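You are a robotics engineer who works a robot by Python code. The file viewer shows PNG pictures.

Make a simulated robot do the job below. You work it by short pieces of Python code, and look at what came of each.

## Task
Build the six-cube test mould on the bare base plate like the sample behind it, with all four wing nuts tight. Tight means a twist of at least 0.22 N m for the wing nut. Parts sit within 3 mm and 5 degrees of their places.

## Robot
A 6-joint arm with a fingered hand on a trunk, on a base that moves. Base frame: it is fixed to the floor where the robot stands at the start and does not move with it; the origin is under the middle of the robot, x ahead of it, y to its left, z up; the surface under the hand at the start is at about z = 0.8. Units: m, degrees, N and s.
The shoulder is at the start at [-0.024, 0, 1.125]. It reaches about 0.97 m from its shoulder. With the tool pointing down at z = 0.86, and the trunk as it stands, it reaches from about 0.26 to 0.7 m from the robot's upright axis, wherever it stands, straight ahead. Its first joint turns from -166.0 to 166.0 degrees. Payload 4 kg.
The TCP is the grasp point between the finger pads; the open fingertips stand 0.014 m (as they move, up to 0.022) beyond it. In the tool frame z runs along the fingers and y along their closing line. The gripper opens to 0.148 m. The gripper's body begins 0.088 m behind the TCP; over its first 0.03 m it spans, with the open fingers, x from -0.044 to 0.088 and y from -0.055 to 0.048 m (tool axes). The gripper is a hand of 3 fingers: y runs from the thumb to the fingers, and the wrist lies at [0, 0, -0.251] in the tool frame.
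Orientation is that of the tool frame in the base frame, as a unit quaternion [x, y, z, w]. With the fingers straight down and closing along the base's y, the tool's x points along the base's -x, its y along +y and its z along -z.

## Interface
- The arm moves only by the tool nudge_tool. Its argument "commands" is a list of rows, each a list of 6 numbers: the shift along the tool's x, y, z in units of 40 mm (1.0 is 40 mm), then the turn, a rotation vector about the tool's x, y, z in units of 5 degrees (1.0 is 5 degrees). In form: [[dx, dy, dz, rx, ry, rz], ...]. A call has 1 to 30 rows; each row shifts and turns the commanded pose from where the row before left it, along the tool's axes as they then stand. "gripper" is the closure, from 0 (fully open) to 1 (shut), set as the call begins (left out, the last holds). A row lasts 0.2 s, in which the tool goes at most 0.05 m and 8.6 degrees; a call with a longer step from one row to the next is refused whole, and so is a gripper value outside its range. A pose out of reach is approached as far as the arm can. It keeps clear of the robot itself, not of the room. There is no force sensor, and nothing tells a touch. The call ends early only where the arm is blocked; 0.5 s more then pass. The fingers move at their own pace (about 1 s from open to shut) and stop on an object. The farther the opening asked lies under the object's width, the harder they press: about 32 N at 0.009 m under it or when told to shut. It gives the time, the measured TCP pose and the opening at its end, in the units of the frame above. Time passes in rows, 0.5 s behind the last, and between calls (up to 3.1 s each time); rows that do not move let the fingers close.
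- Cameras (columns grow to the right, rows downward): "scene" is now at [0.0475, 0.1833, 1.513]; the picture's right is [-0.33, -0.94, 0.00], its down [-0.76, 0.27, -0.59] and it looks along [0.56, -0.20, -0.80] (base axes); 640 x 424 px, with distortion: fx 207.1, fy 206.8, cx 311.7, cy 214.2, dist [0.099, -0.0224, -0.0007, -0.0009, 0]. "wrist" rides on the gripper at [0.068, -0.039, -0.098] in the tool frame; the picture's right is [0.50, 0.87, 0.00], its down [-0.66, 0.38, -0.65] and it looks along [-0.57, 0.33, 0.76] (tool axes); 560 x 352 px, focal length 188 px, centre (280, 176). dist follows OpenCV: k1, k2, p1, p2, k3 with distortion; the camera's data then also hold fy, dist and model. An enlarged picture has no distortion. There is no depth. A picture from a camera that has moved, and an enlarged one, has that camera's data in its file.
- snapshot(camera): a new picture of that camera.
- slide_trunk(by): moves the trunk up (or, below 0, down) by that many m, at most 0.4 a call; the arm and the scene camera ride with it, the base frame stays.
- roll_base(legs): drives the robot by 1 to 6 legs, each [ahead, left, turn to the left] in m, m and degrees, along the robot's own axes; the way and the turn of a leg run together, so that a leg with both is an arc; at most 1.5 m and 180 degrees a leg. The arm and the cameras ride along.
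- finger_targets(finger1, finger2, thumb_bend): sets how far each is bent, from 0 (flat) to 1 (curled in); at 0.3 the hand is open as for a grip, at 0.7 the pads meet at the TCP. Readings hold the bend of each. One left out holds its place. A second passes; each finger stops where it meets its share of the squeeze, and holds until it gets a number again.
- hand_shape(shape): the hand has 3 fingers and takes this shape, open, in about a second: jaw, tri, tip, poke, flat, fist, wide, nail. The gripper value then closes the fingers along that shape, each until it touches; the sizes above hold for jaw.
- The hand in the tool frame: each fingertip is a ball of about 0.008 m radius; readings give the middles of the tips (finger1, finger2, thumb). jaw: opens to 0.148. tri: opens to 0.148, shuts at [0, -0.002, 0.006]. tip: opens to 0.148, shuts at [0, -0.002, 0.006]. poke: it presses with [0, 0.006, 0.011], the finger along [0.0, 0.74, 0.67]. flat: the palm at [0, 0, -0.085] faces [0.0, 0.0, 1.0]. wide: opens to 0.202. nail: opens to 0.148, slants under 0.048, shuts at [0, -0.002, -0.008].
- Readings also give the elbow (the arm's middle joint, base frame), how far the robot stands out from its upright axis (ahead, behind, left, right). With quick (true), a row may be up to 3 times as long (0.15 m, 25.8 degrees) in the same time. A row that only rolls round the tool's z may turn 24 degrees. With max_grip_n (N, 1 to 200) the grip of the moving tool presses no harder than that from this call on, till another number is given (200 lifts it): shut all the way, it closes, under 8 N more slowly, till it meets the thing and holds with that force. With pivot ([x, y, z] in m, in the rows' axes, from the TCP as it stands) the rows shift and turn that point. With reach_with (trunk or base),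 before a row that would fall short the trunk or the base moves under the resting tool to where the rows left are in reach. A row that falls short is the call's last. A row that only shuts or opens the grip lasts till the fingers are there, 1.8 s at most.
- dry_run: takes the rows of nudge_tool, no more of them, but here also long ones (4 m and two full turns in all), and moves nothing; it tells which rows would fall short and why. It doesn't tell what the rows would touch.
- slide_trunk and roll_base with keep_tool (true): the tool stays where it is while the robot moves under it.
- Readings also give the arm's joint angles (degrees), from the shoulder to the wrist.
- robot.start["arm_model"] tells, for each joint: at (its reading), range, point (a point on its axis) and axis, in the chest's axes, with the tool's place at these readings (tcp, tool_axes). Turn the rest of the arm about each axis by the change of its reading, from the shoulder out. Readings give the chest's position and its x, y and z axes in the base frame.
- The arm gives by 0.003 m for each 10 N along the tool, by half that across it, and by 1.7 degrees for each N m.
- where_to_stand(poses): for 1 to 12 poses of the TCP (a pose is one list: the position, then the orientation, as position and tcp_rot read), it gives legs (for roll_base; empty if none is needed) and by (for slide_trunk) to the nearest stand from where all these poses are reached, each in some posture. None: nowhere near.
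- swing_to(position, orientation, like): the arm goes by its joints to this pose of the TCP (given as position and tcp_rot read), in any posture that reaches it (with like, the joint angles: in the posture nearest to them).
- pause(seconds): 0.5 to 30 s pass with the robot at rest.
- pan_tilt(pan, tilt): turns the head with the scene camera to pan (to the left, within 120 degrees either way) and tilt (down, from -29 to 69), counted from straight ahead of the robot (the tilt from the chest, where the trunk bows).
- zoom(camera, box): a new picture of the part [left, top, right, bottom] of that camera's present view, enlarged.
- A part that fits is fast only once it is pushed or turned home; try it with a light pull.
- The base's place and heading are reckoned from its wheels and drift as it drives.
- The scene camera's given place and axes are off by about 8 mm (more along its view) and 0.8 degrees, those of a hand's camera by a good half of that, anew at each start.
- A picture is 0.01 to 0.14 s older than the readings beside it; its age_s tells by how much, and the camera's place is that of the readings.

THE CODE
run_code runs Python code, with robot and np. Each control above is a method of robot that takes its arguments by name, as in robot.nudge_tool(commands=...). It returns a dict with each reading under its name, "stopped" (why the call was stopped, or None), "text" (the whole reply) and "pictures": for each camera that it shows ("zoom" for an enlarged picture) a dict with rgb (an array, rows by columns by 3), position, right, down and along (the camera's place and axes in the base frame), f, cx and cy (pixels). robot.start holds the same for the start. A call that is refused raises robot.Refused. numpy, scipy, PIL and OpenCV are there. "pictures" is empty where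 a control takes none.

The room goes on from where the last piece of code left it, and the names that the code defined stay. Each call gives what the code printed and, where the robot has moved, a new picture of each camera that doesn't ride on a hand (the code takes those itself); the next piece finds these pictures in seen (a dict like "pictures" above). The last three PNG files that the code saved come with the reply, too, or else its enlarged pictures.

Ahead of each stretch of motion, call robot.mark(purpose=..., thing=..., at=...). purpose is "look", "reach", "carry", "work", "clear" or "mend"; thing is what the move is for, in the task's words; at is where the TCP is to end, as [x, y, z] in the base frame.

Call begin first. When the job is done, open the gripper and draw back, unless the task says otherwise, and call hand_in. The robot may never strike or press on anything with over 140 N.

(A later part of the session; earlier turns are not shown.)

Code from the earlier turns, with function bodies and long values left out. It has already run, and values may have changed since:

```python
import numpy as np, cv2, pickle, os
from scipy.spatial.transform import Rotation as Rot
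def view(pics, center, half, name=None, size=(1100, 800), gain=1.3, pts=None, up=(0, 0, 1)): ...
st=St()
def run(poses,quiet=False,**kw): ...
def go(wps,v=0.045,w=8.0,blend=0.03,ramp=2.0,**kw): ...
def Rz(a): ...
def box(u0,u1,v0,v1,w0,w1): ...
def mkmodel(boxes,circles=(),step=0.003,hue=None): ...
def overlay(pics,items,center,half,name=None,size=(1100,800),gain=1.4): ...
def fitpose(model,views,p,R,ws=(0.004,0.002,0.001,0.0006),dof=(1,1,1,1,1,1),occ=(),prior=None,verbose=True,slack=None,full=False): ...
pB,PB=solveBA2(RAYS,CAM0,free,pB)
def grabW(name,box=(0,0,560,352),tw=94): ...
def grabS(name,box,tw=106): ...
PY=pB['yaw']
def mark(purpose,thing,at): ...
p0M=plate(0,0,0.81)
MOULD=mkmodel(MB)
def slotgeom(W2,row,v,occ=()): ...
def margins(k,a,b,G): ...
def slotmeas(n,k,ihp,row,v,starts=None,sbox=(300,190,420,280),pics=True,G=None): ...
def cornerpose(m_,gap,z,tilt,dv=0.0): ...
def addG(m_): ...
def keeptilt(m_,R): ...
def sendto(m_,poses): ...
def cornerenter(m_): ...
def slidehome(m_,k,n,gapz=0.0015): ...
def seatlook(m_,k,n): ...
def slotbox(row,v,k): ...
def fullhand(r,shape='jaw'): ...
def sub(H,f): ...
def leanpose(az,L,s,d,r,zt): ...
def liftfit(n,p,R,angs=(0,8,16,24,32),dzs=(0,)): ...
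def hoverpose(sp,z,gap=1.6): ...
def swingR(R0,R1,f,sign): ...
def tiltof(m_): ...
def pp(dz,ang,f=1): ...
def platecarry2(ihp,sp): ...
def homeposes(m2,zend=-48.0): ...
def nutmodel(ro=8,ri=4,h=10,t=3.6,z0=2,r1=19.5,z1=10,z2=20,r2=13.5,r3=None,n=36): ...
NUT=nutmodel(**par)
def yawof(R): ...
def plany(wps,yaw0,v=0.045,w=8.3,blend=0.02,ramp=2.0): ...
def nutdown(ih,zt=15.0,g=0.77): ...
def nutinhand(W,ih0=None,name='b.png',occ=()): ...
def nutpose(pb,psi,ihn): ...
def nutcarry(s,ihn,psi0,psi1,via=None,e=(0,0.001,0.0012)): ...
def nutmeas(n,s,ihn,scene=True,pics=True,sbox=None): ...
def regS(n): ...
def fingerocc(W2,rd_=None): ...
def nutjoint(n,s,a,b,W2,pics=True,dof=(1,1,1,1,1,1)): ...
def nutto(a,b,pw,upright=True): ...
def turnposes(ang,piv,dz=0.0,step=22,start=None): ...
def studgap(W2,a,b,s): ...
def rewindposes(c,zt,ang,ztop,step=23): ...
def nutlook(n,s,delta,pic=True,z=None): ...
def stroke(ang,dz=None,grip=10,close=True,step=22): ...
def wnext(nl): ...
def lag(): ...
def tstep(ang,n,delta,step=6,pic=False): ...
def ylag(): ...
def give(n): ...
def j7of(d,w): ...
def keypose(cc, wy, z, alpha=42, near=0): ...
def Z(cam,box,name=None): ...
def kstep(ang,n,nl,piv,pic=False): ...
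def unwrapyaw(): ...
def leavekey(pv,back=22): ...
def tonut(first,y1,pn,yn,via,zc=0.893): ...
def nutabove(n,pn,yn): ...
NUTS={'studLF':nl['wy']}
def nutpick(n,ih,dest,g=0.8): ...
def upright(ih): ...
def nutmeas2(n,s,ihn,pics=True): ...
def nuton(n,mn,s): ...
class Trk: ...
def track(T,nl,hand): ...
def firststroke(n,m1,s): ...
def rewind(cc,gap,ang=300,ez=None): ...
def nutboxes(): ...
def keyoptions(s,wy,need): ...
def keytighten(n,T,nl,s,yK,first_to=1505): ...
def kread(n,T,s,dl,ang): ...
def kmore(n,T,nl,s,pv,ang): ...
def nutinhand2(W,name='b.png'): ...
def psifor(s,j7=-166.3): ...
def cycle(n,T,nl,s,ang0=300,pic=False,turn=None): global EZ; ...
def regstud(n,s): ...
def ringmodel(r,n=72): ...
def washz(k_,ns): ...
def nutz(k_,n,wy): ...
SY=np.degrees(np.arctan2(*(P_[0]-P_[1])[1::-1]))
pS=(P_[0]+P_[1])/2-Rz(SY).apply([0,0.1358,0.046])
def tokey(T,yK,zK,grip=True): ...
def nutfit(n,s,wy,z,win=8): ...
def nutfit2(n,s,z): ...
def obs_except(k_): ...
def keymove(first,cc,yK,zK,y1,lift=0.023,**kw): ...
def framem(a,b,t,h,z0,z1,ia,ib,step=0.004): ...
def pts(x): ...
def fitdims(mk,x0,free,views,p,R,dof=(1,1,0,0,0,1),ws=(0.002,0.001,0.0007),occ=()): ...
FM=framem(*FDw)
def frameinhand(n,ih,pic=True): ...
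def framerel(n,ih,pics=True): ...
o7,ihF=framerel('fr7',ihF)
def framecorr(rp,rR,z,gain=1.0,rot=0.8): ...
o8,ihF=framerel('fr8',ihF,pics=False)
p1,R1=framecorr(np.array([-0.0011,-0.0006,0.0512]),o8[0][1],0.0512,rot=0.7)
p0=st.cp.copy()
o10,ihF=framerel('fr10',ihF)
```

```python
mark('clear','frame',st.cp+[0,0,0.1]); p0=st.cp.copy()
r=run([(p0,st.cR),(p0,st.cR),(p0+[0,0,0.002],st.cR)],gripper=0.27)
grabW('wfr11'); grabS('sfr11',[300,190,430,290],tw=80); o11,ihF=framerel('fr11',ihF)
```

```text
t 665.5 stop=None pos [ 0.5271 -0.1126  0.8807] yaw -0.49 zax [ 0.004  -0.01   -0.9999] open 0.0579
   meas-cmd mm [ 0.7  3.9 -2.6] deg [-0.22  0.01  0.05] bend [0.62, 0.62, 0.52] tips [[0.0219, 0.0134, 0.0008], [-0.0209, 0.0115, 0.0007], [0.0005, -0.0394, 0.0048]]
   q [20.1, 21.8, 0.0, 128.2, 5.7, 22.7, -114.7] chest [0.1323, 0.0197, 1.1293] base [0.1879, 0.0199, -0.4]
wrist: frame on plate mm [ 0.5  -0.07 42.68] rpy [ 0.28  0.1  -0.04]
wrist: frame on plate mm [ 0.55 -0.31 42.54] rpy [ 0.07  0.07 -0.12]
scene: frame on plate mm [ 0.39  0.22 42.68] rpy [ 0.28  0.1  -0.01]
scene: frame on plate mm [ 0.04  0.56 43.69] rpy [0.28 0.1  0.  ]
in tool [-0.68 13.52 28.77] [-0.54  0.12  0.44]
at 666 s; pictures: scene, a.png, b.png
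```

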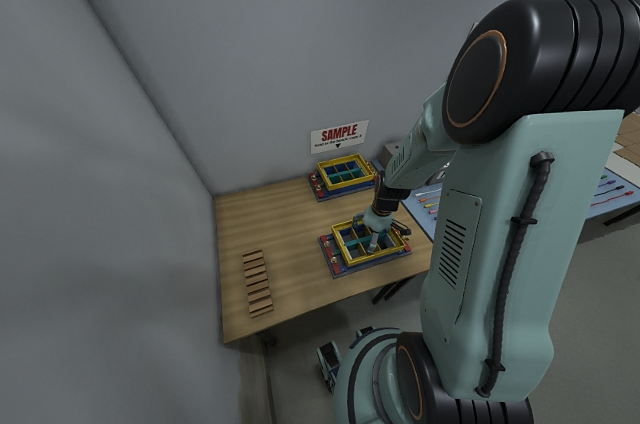

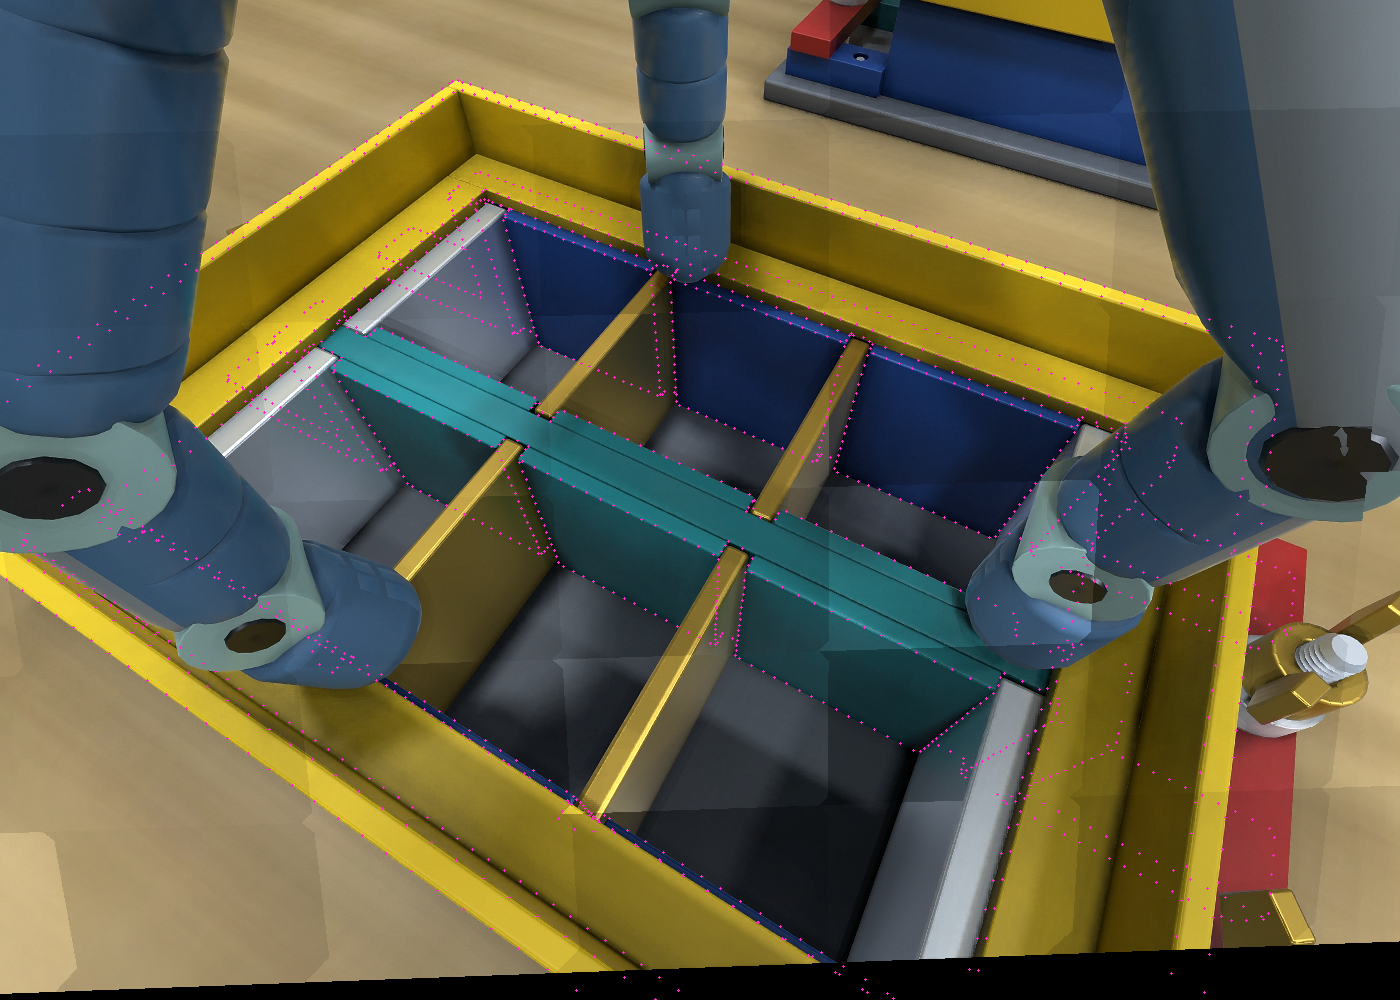

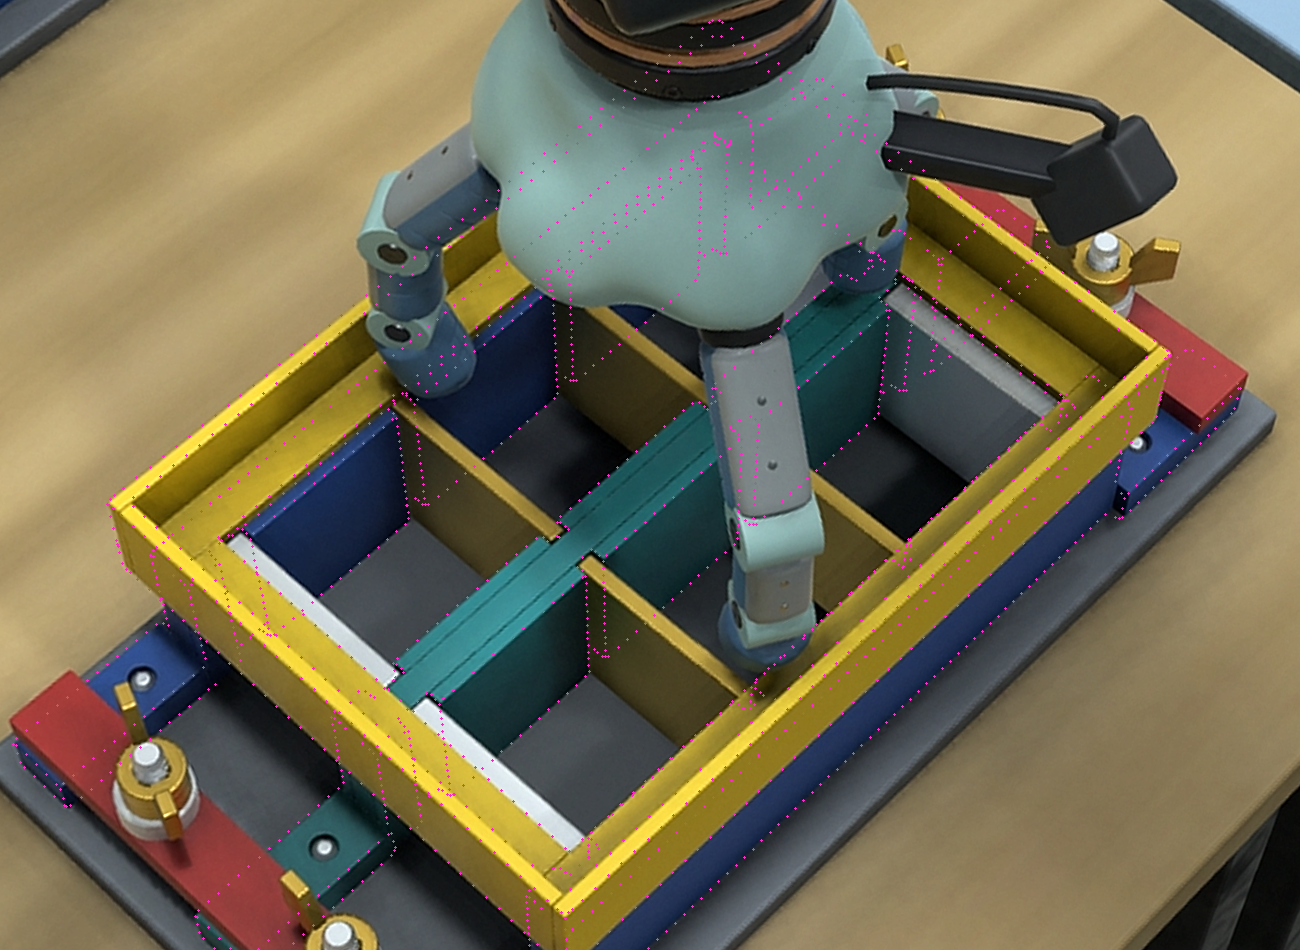

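```python
p0=st.cp.copy(); pe=np.array([0.55,-0.25,1.02])
mark('clear','frame',pe)
run([(p0+[0,0,z],st.cR) for z in(0.008,0.025,0.045)],quiet=True)
grabW('wfin0')
go([(st.cp+[0.003,-0.015,0.045],st.cR),(pe,st.cR)],v=0.04,gripper=0)
Sf=grabS('sfin',[235,140,430,300],tw=80); Wz=grabW('wfin')
view(Sf,p0M+[0,0,0.04],0.19,'a.png',size=(1400,1000)); view(Sf,pS+[0,0,0.04],0.19,'b.png',size=(1400,1000)); view(Wz,p0M+[0,-0.02,0.04],0.2,'c.png',size=(1400,1000));
```

```text
t 668.9 stop=None pos [ 0.5507 -0.2483  1.0182] yaw -0.49 zax [ 0.004 -0.008 -1.   ] open 0.1473
   meas-cmd mm [ 0.7  1.7 -1.8] deg [-0.1   0.01  0.06] bend [0.3, 0.3, 0.3] tips [[0.0708, 0.0413, 0.0062], [-0.071, 0.0417, 0.0063], [0.0003, -0.0816, 0.0061]]
   q [36.2, 15.8, 0.0, 107.3, 5.5, 50.5, -128.9] chest [0.1323, 0.0197, 1.1293] base [0.1879, 0.0199, -0.4]
at 669 s; pictures: scene, a.png, b.png, c.png
```

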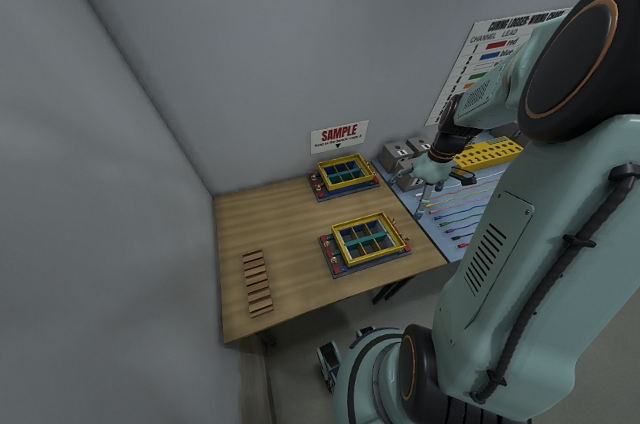

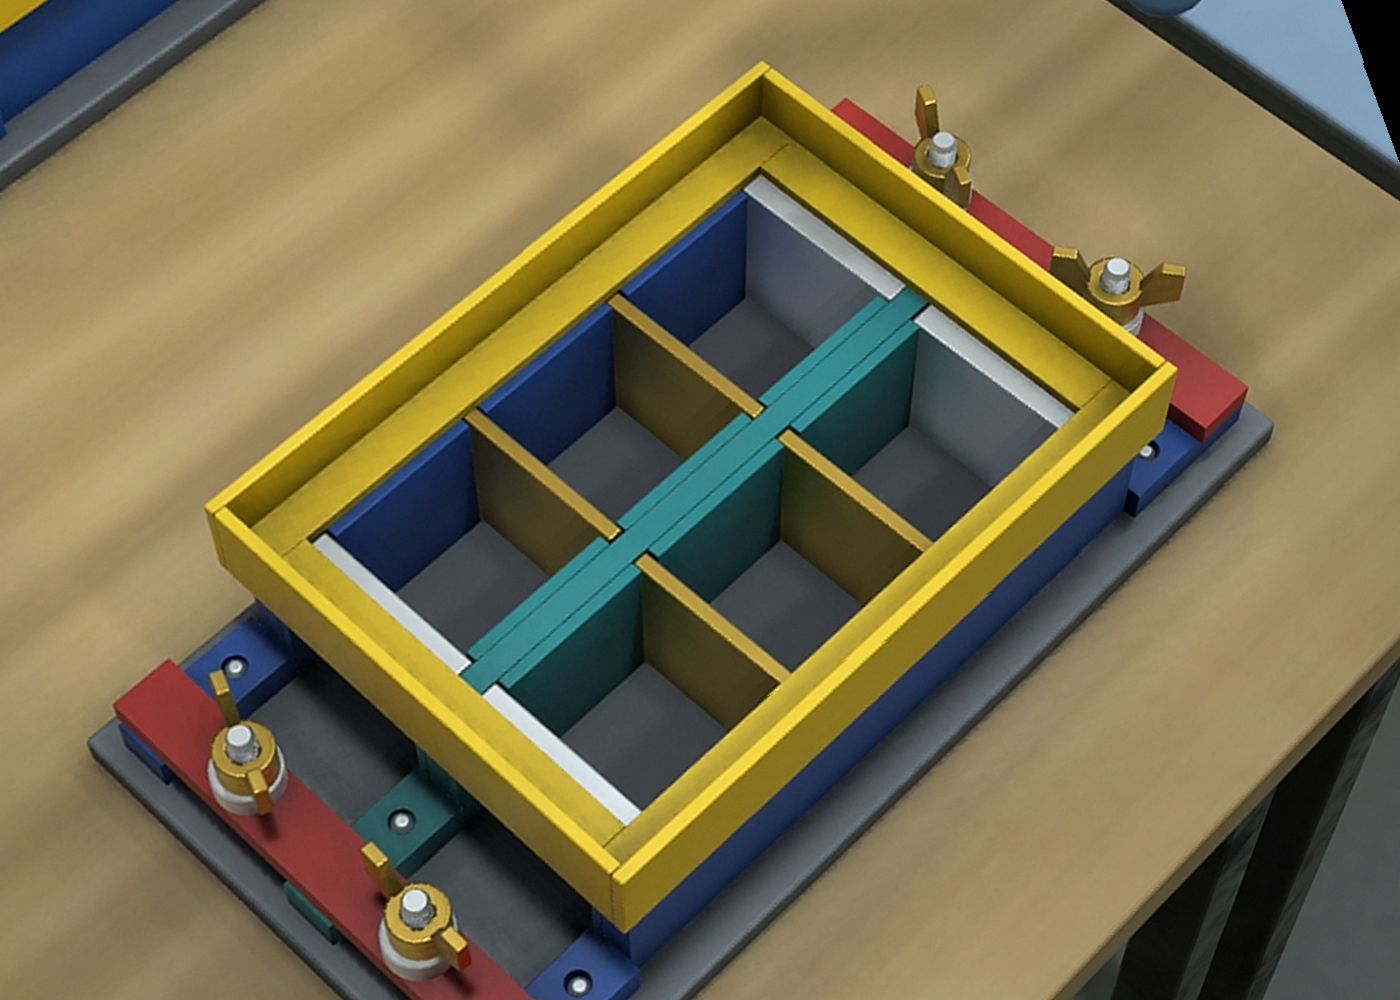

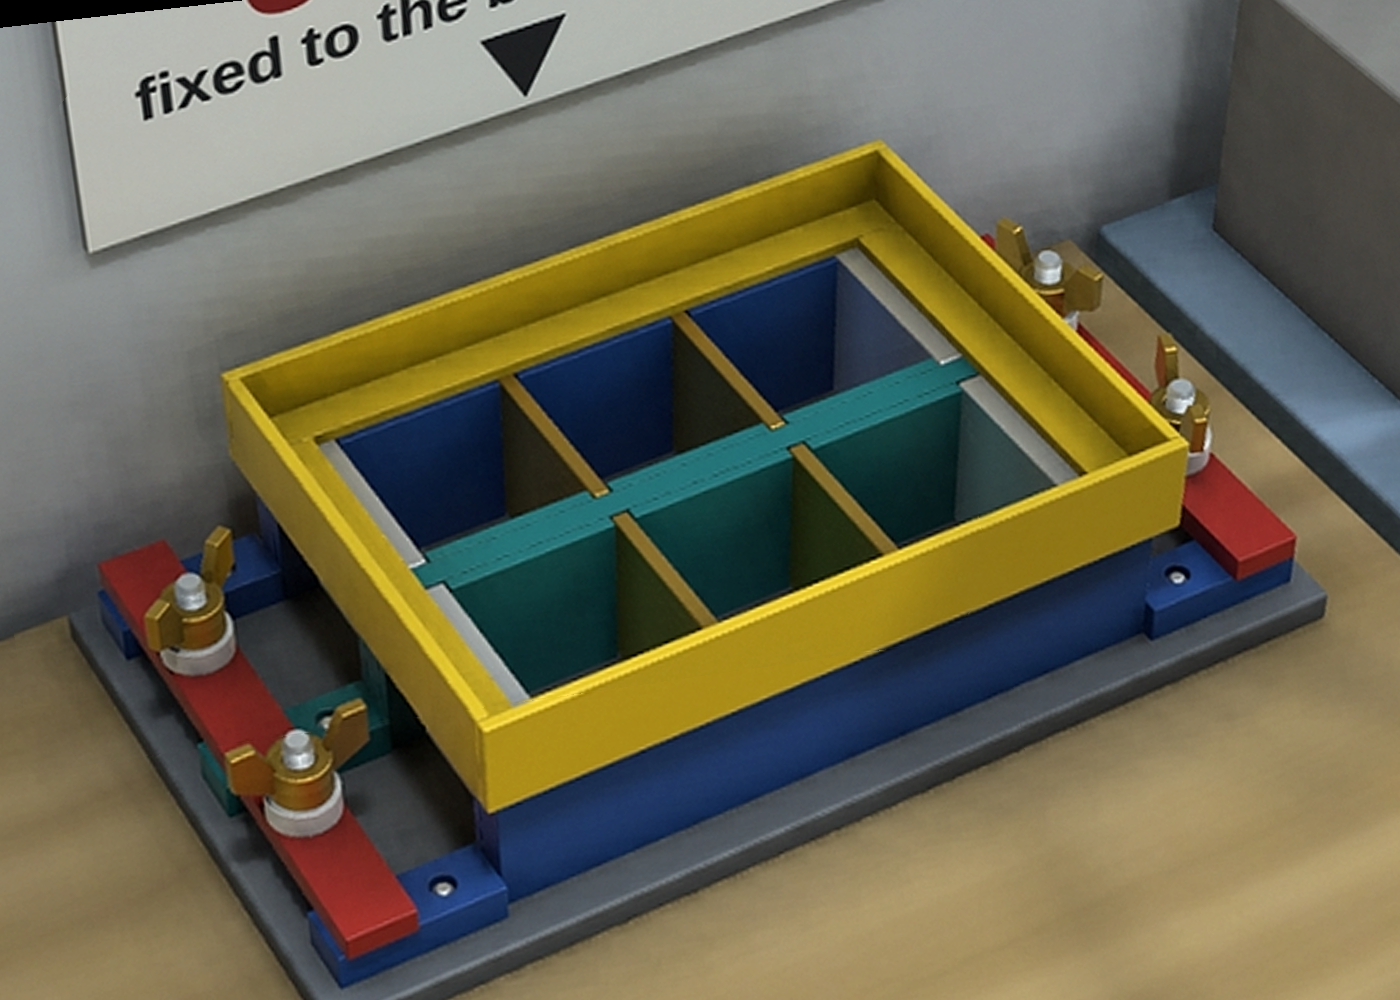

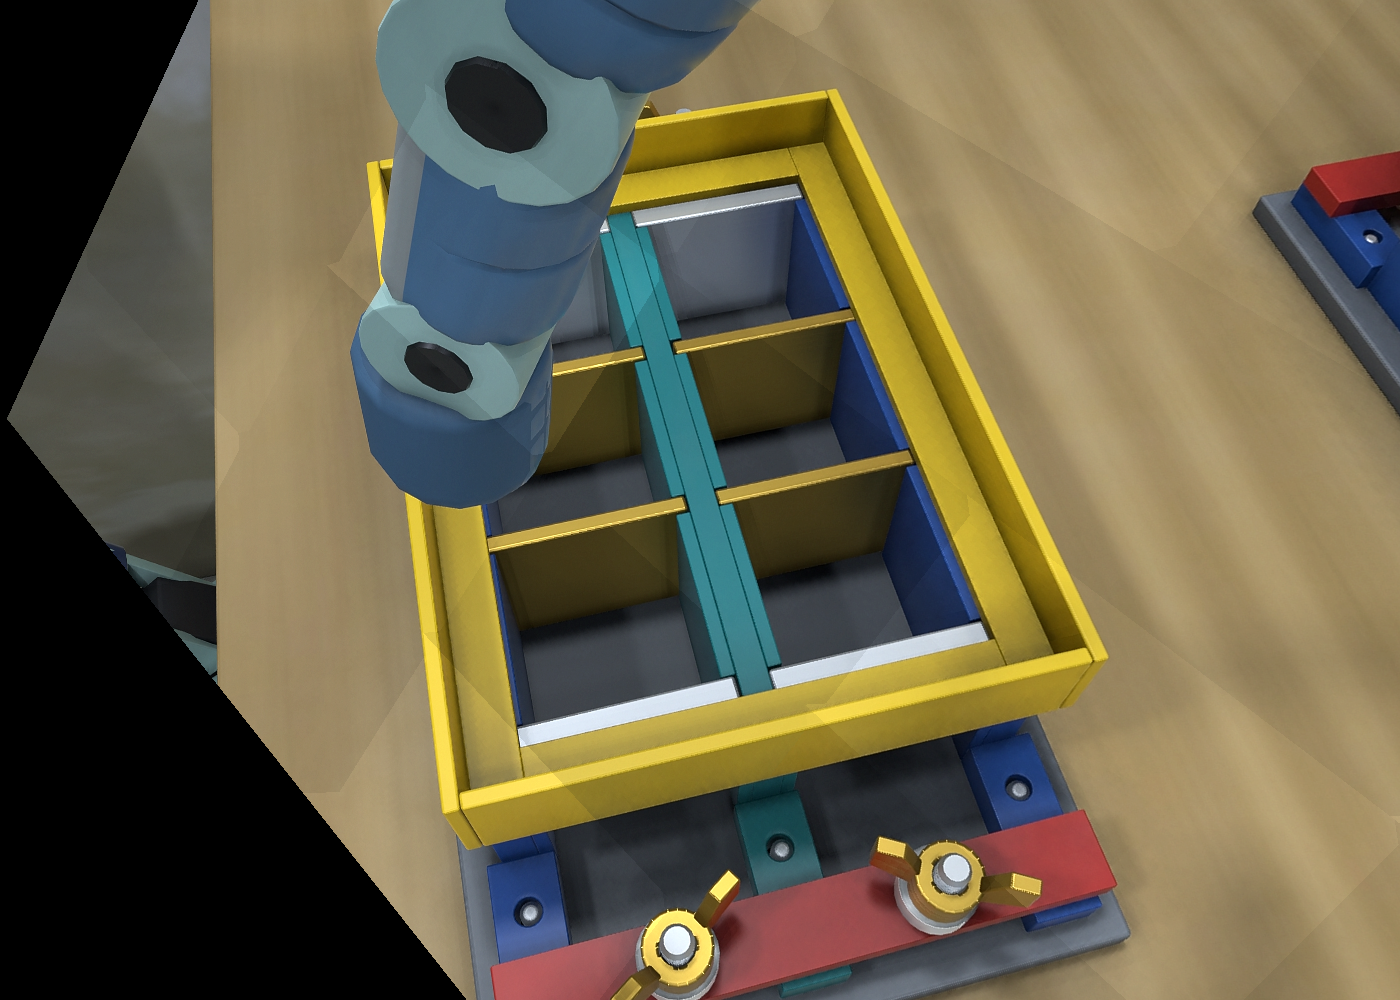

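```python
g=p0M+Rz(PY).apply([0.0005,0,0.0426]); oc=[(FM['boxes'],g,Rz(PY))]
pm1,Rm1=fitpose(MOULD,[Sf],p0M,Rz(PY),ws=(0.0015,0.001,0.0006),dof=(1,1,0,0,0,1),occ=oc)
def rel(p,R): return np.round(Rm1.inv().apply(p-pm1)*1e3,2),np.round((Rm1.inv()*R).as_euler('xyz',degrees=True),2)
a,b=fitpose(FM,[Sf],g,Rz(PY),ws=(0.002,0.001,0.0007),verbose=False); print('frame',rel(a,b))
BARM=mkmodel([box(-79,79,-11,11,0,8)]); items=[]
for sg in(1,-1):
    a,b=fitpose(BARM,[Sf],pm1+Rm1.apply([0,sg*0.136,0.012]),Rm1,ws=(0.003,0.002,0.001,0.0007),dof=(1,1,0,0,0,1),occ=oc,verbose=False); print('bar',rel(a,b)); items.append((BARM,a,b))
for k_,wy in NUTS.items():
    a,b=fitpose(NUT,[Sf],pm1+Rm1.apply(Rz(-PY).apply(np.r_[PB[k_][:2],0.838]-p0M)),Rz(wy),ws=(0.0015,0.001,0.0007),dof=(1,1,1,0,0,1),prior=(0.7,0.7,1,1,1,8),occ=oc,verbose=False)
    print(k_,rel(a,b)[0],'wing yaw now %.1f, after tightening %.1f'%(np.degrees(np.arctan2(*b.apply([1,0,0])[1::-1]))%180,wy)); items.append((NUT,a,b))
overlay(Sf,items,p0M+[0,0,0.025],0.21,'a.png',size=(1400,1150))
# the sample, measured the same way
ocS=[(FM['boxes'],np.r_[pS[:2],0.8526],Rz(SY))]
ps1,Rs1=fitpose(MOULD,[Sf],pS,Rz(SY),ws=(0.003,0.002,0.001,0.0007),dof=(1,1,0,0,0,1),occ=ocS)
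a,b=fitpose(FM,[Sf],ps1+[0,0,0.0426],Rs1,ws=(0.002,0.001,0.0007),verbose=False); print('sample frame',np.round(Rs1.inv().apply(a-ps1)*1e3,2))
for sg in(1,-1):
    a,b=fitpose(BARM,[Sf],ps1+Rs1.apply([0,sg*0.136,0.012]),Rs1,ws=(0.003,0.002,0.001,0.0007),dof=(1,1,0,0,0,1),occ=ocS,verbose=False); print('sample bar',np.round(Rs1.inv().apply(a-ps1)*1e3,2))
Sw=grabS('sall',[200,110,540,360],tw=170); view(Sw,[0.66,-0.12,0.8],0.62,'b.png',size=(1400,1000));
```

```text
fit pos [ 527.18 -101.49  810.  ] rpy [ 0.    0.   -0.83] ['801 pts med 0.21'] sd [0.03 0.06 0.02] off []
frame (array([ 0.73, -0.19, 42.08]), array([-0.05, -0.08, -0.04]))
bar (array([  0.67, 135.34,  12.  ]), array([0.  , 0.  , 0.11]))
bar (array([  -0.52, -134.54,   12.  ]), array([0.  , 0.  , 0.63]))
studLF [ 32.77 135.53  27.92] wing yaw now 156.2, after tightening 154.8
studLN [-33.25 135.55  27.91] wing yaw now 175.7, after tightening 174.2
studRN [ -32.94 -135.99   28.32] wing yaw now 32.1, after tightening 32.8
studRF [  33.02 -135.86   28.09] wing yaw now 150.0, after tightening 150.6
fit pos [ 868.95 -170.82  810.  ] rpy [ 0.   0.  -0.8] ['823 pts med 0.30'] sd [0.06 0.07 0.03] off []
sample frame [-0.17 -0.09 42.43]
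sample bar [  0.39 135.91  12.  ]
sample bar [   1.38 -134.86   12.  ]
at 669 s; pictures: a.png, b.png
```

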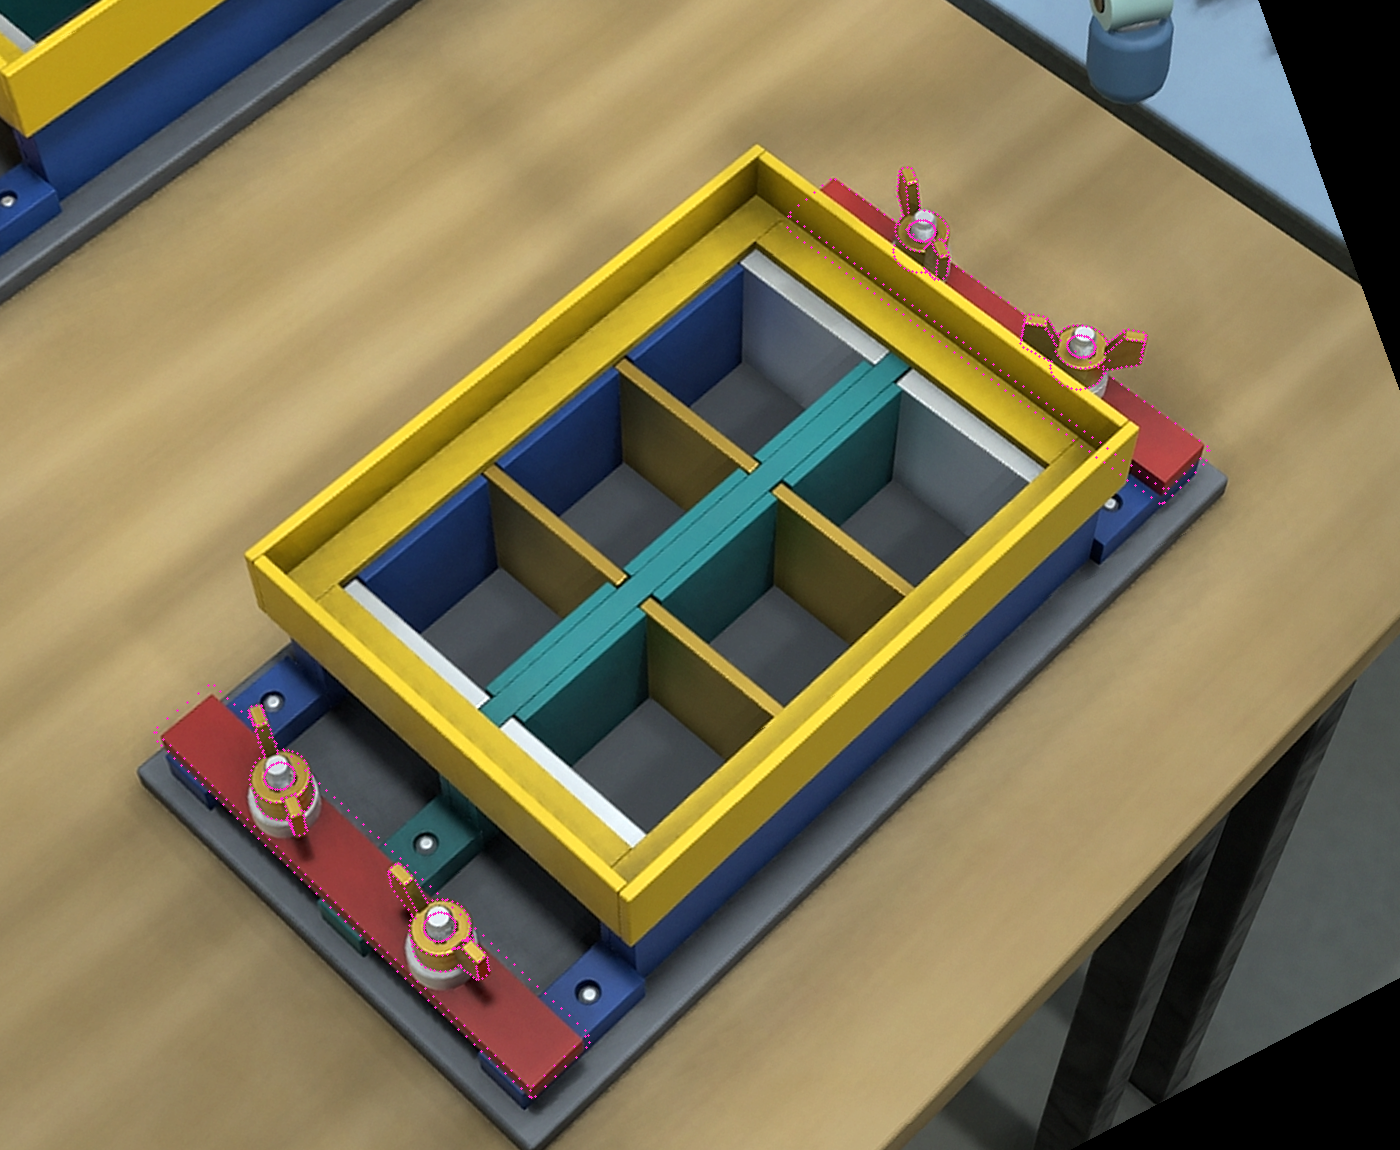

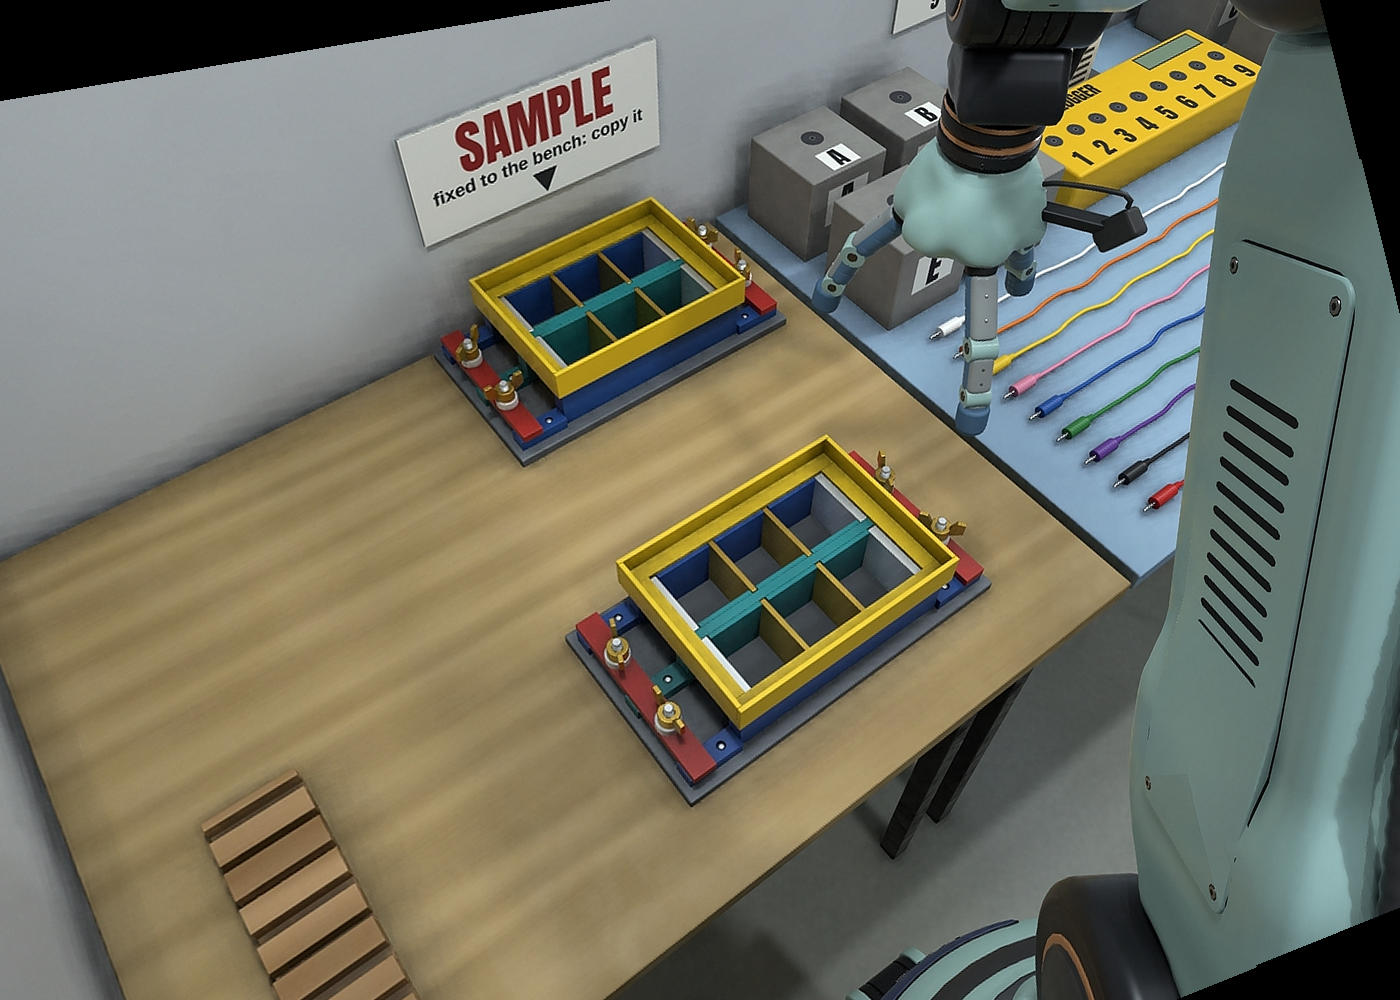

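Request:
hand_in()

```text
Handed in.
```

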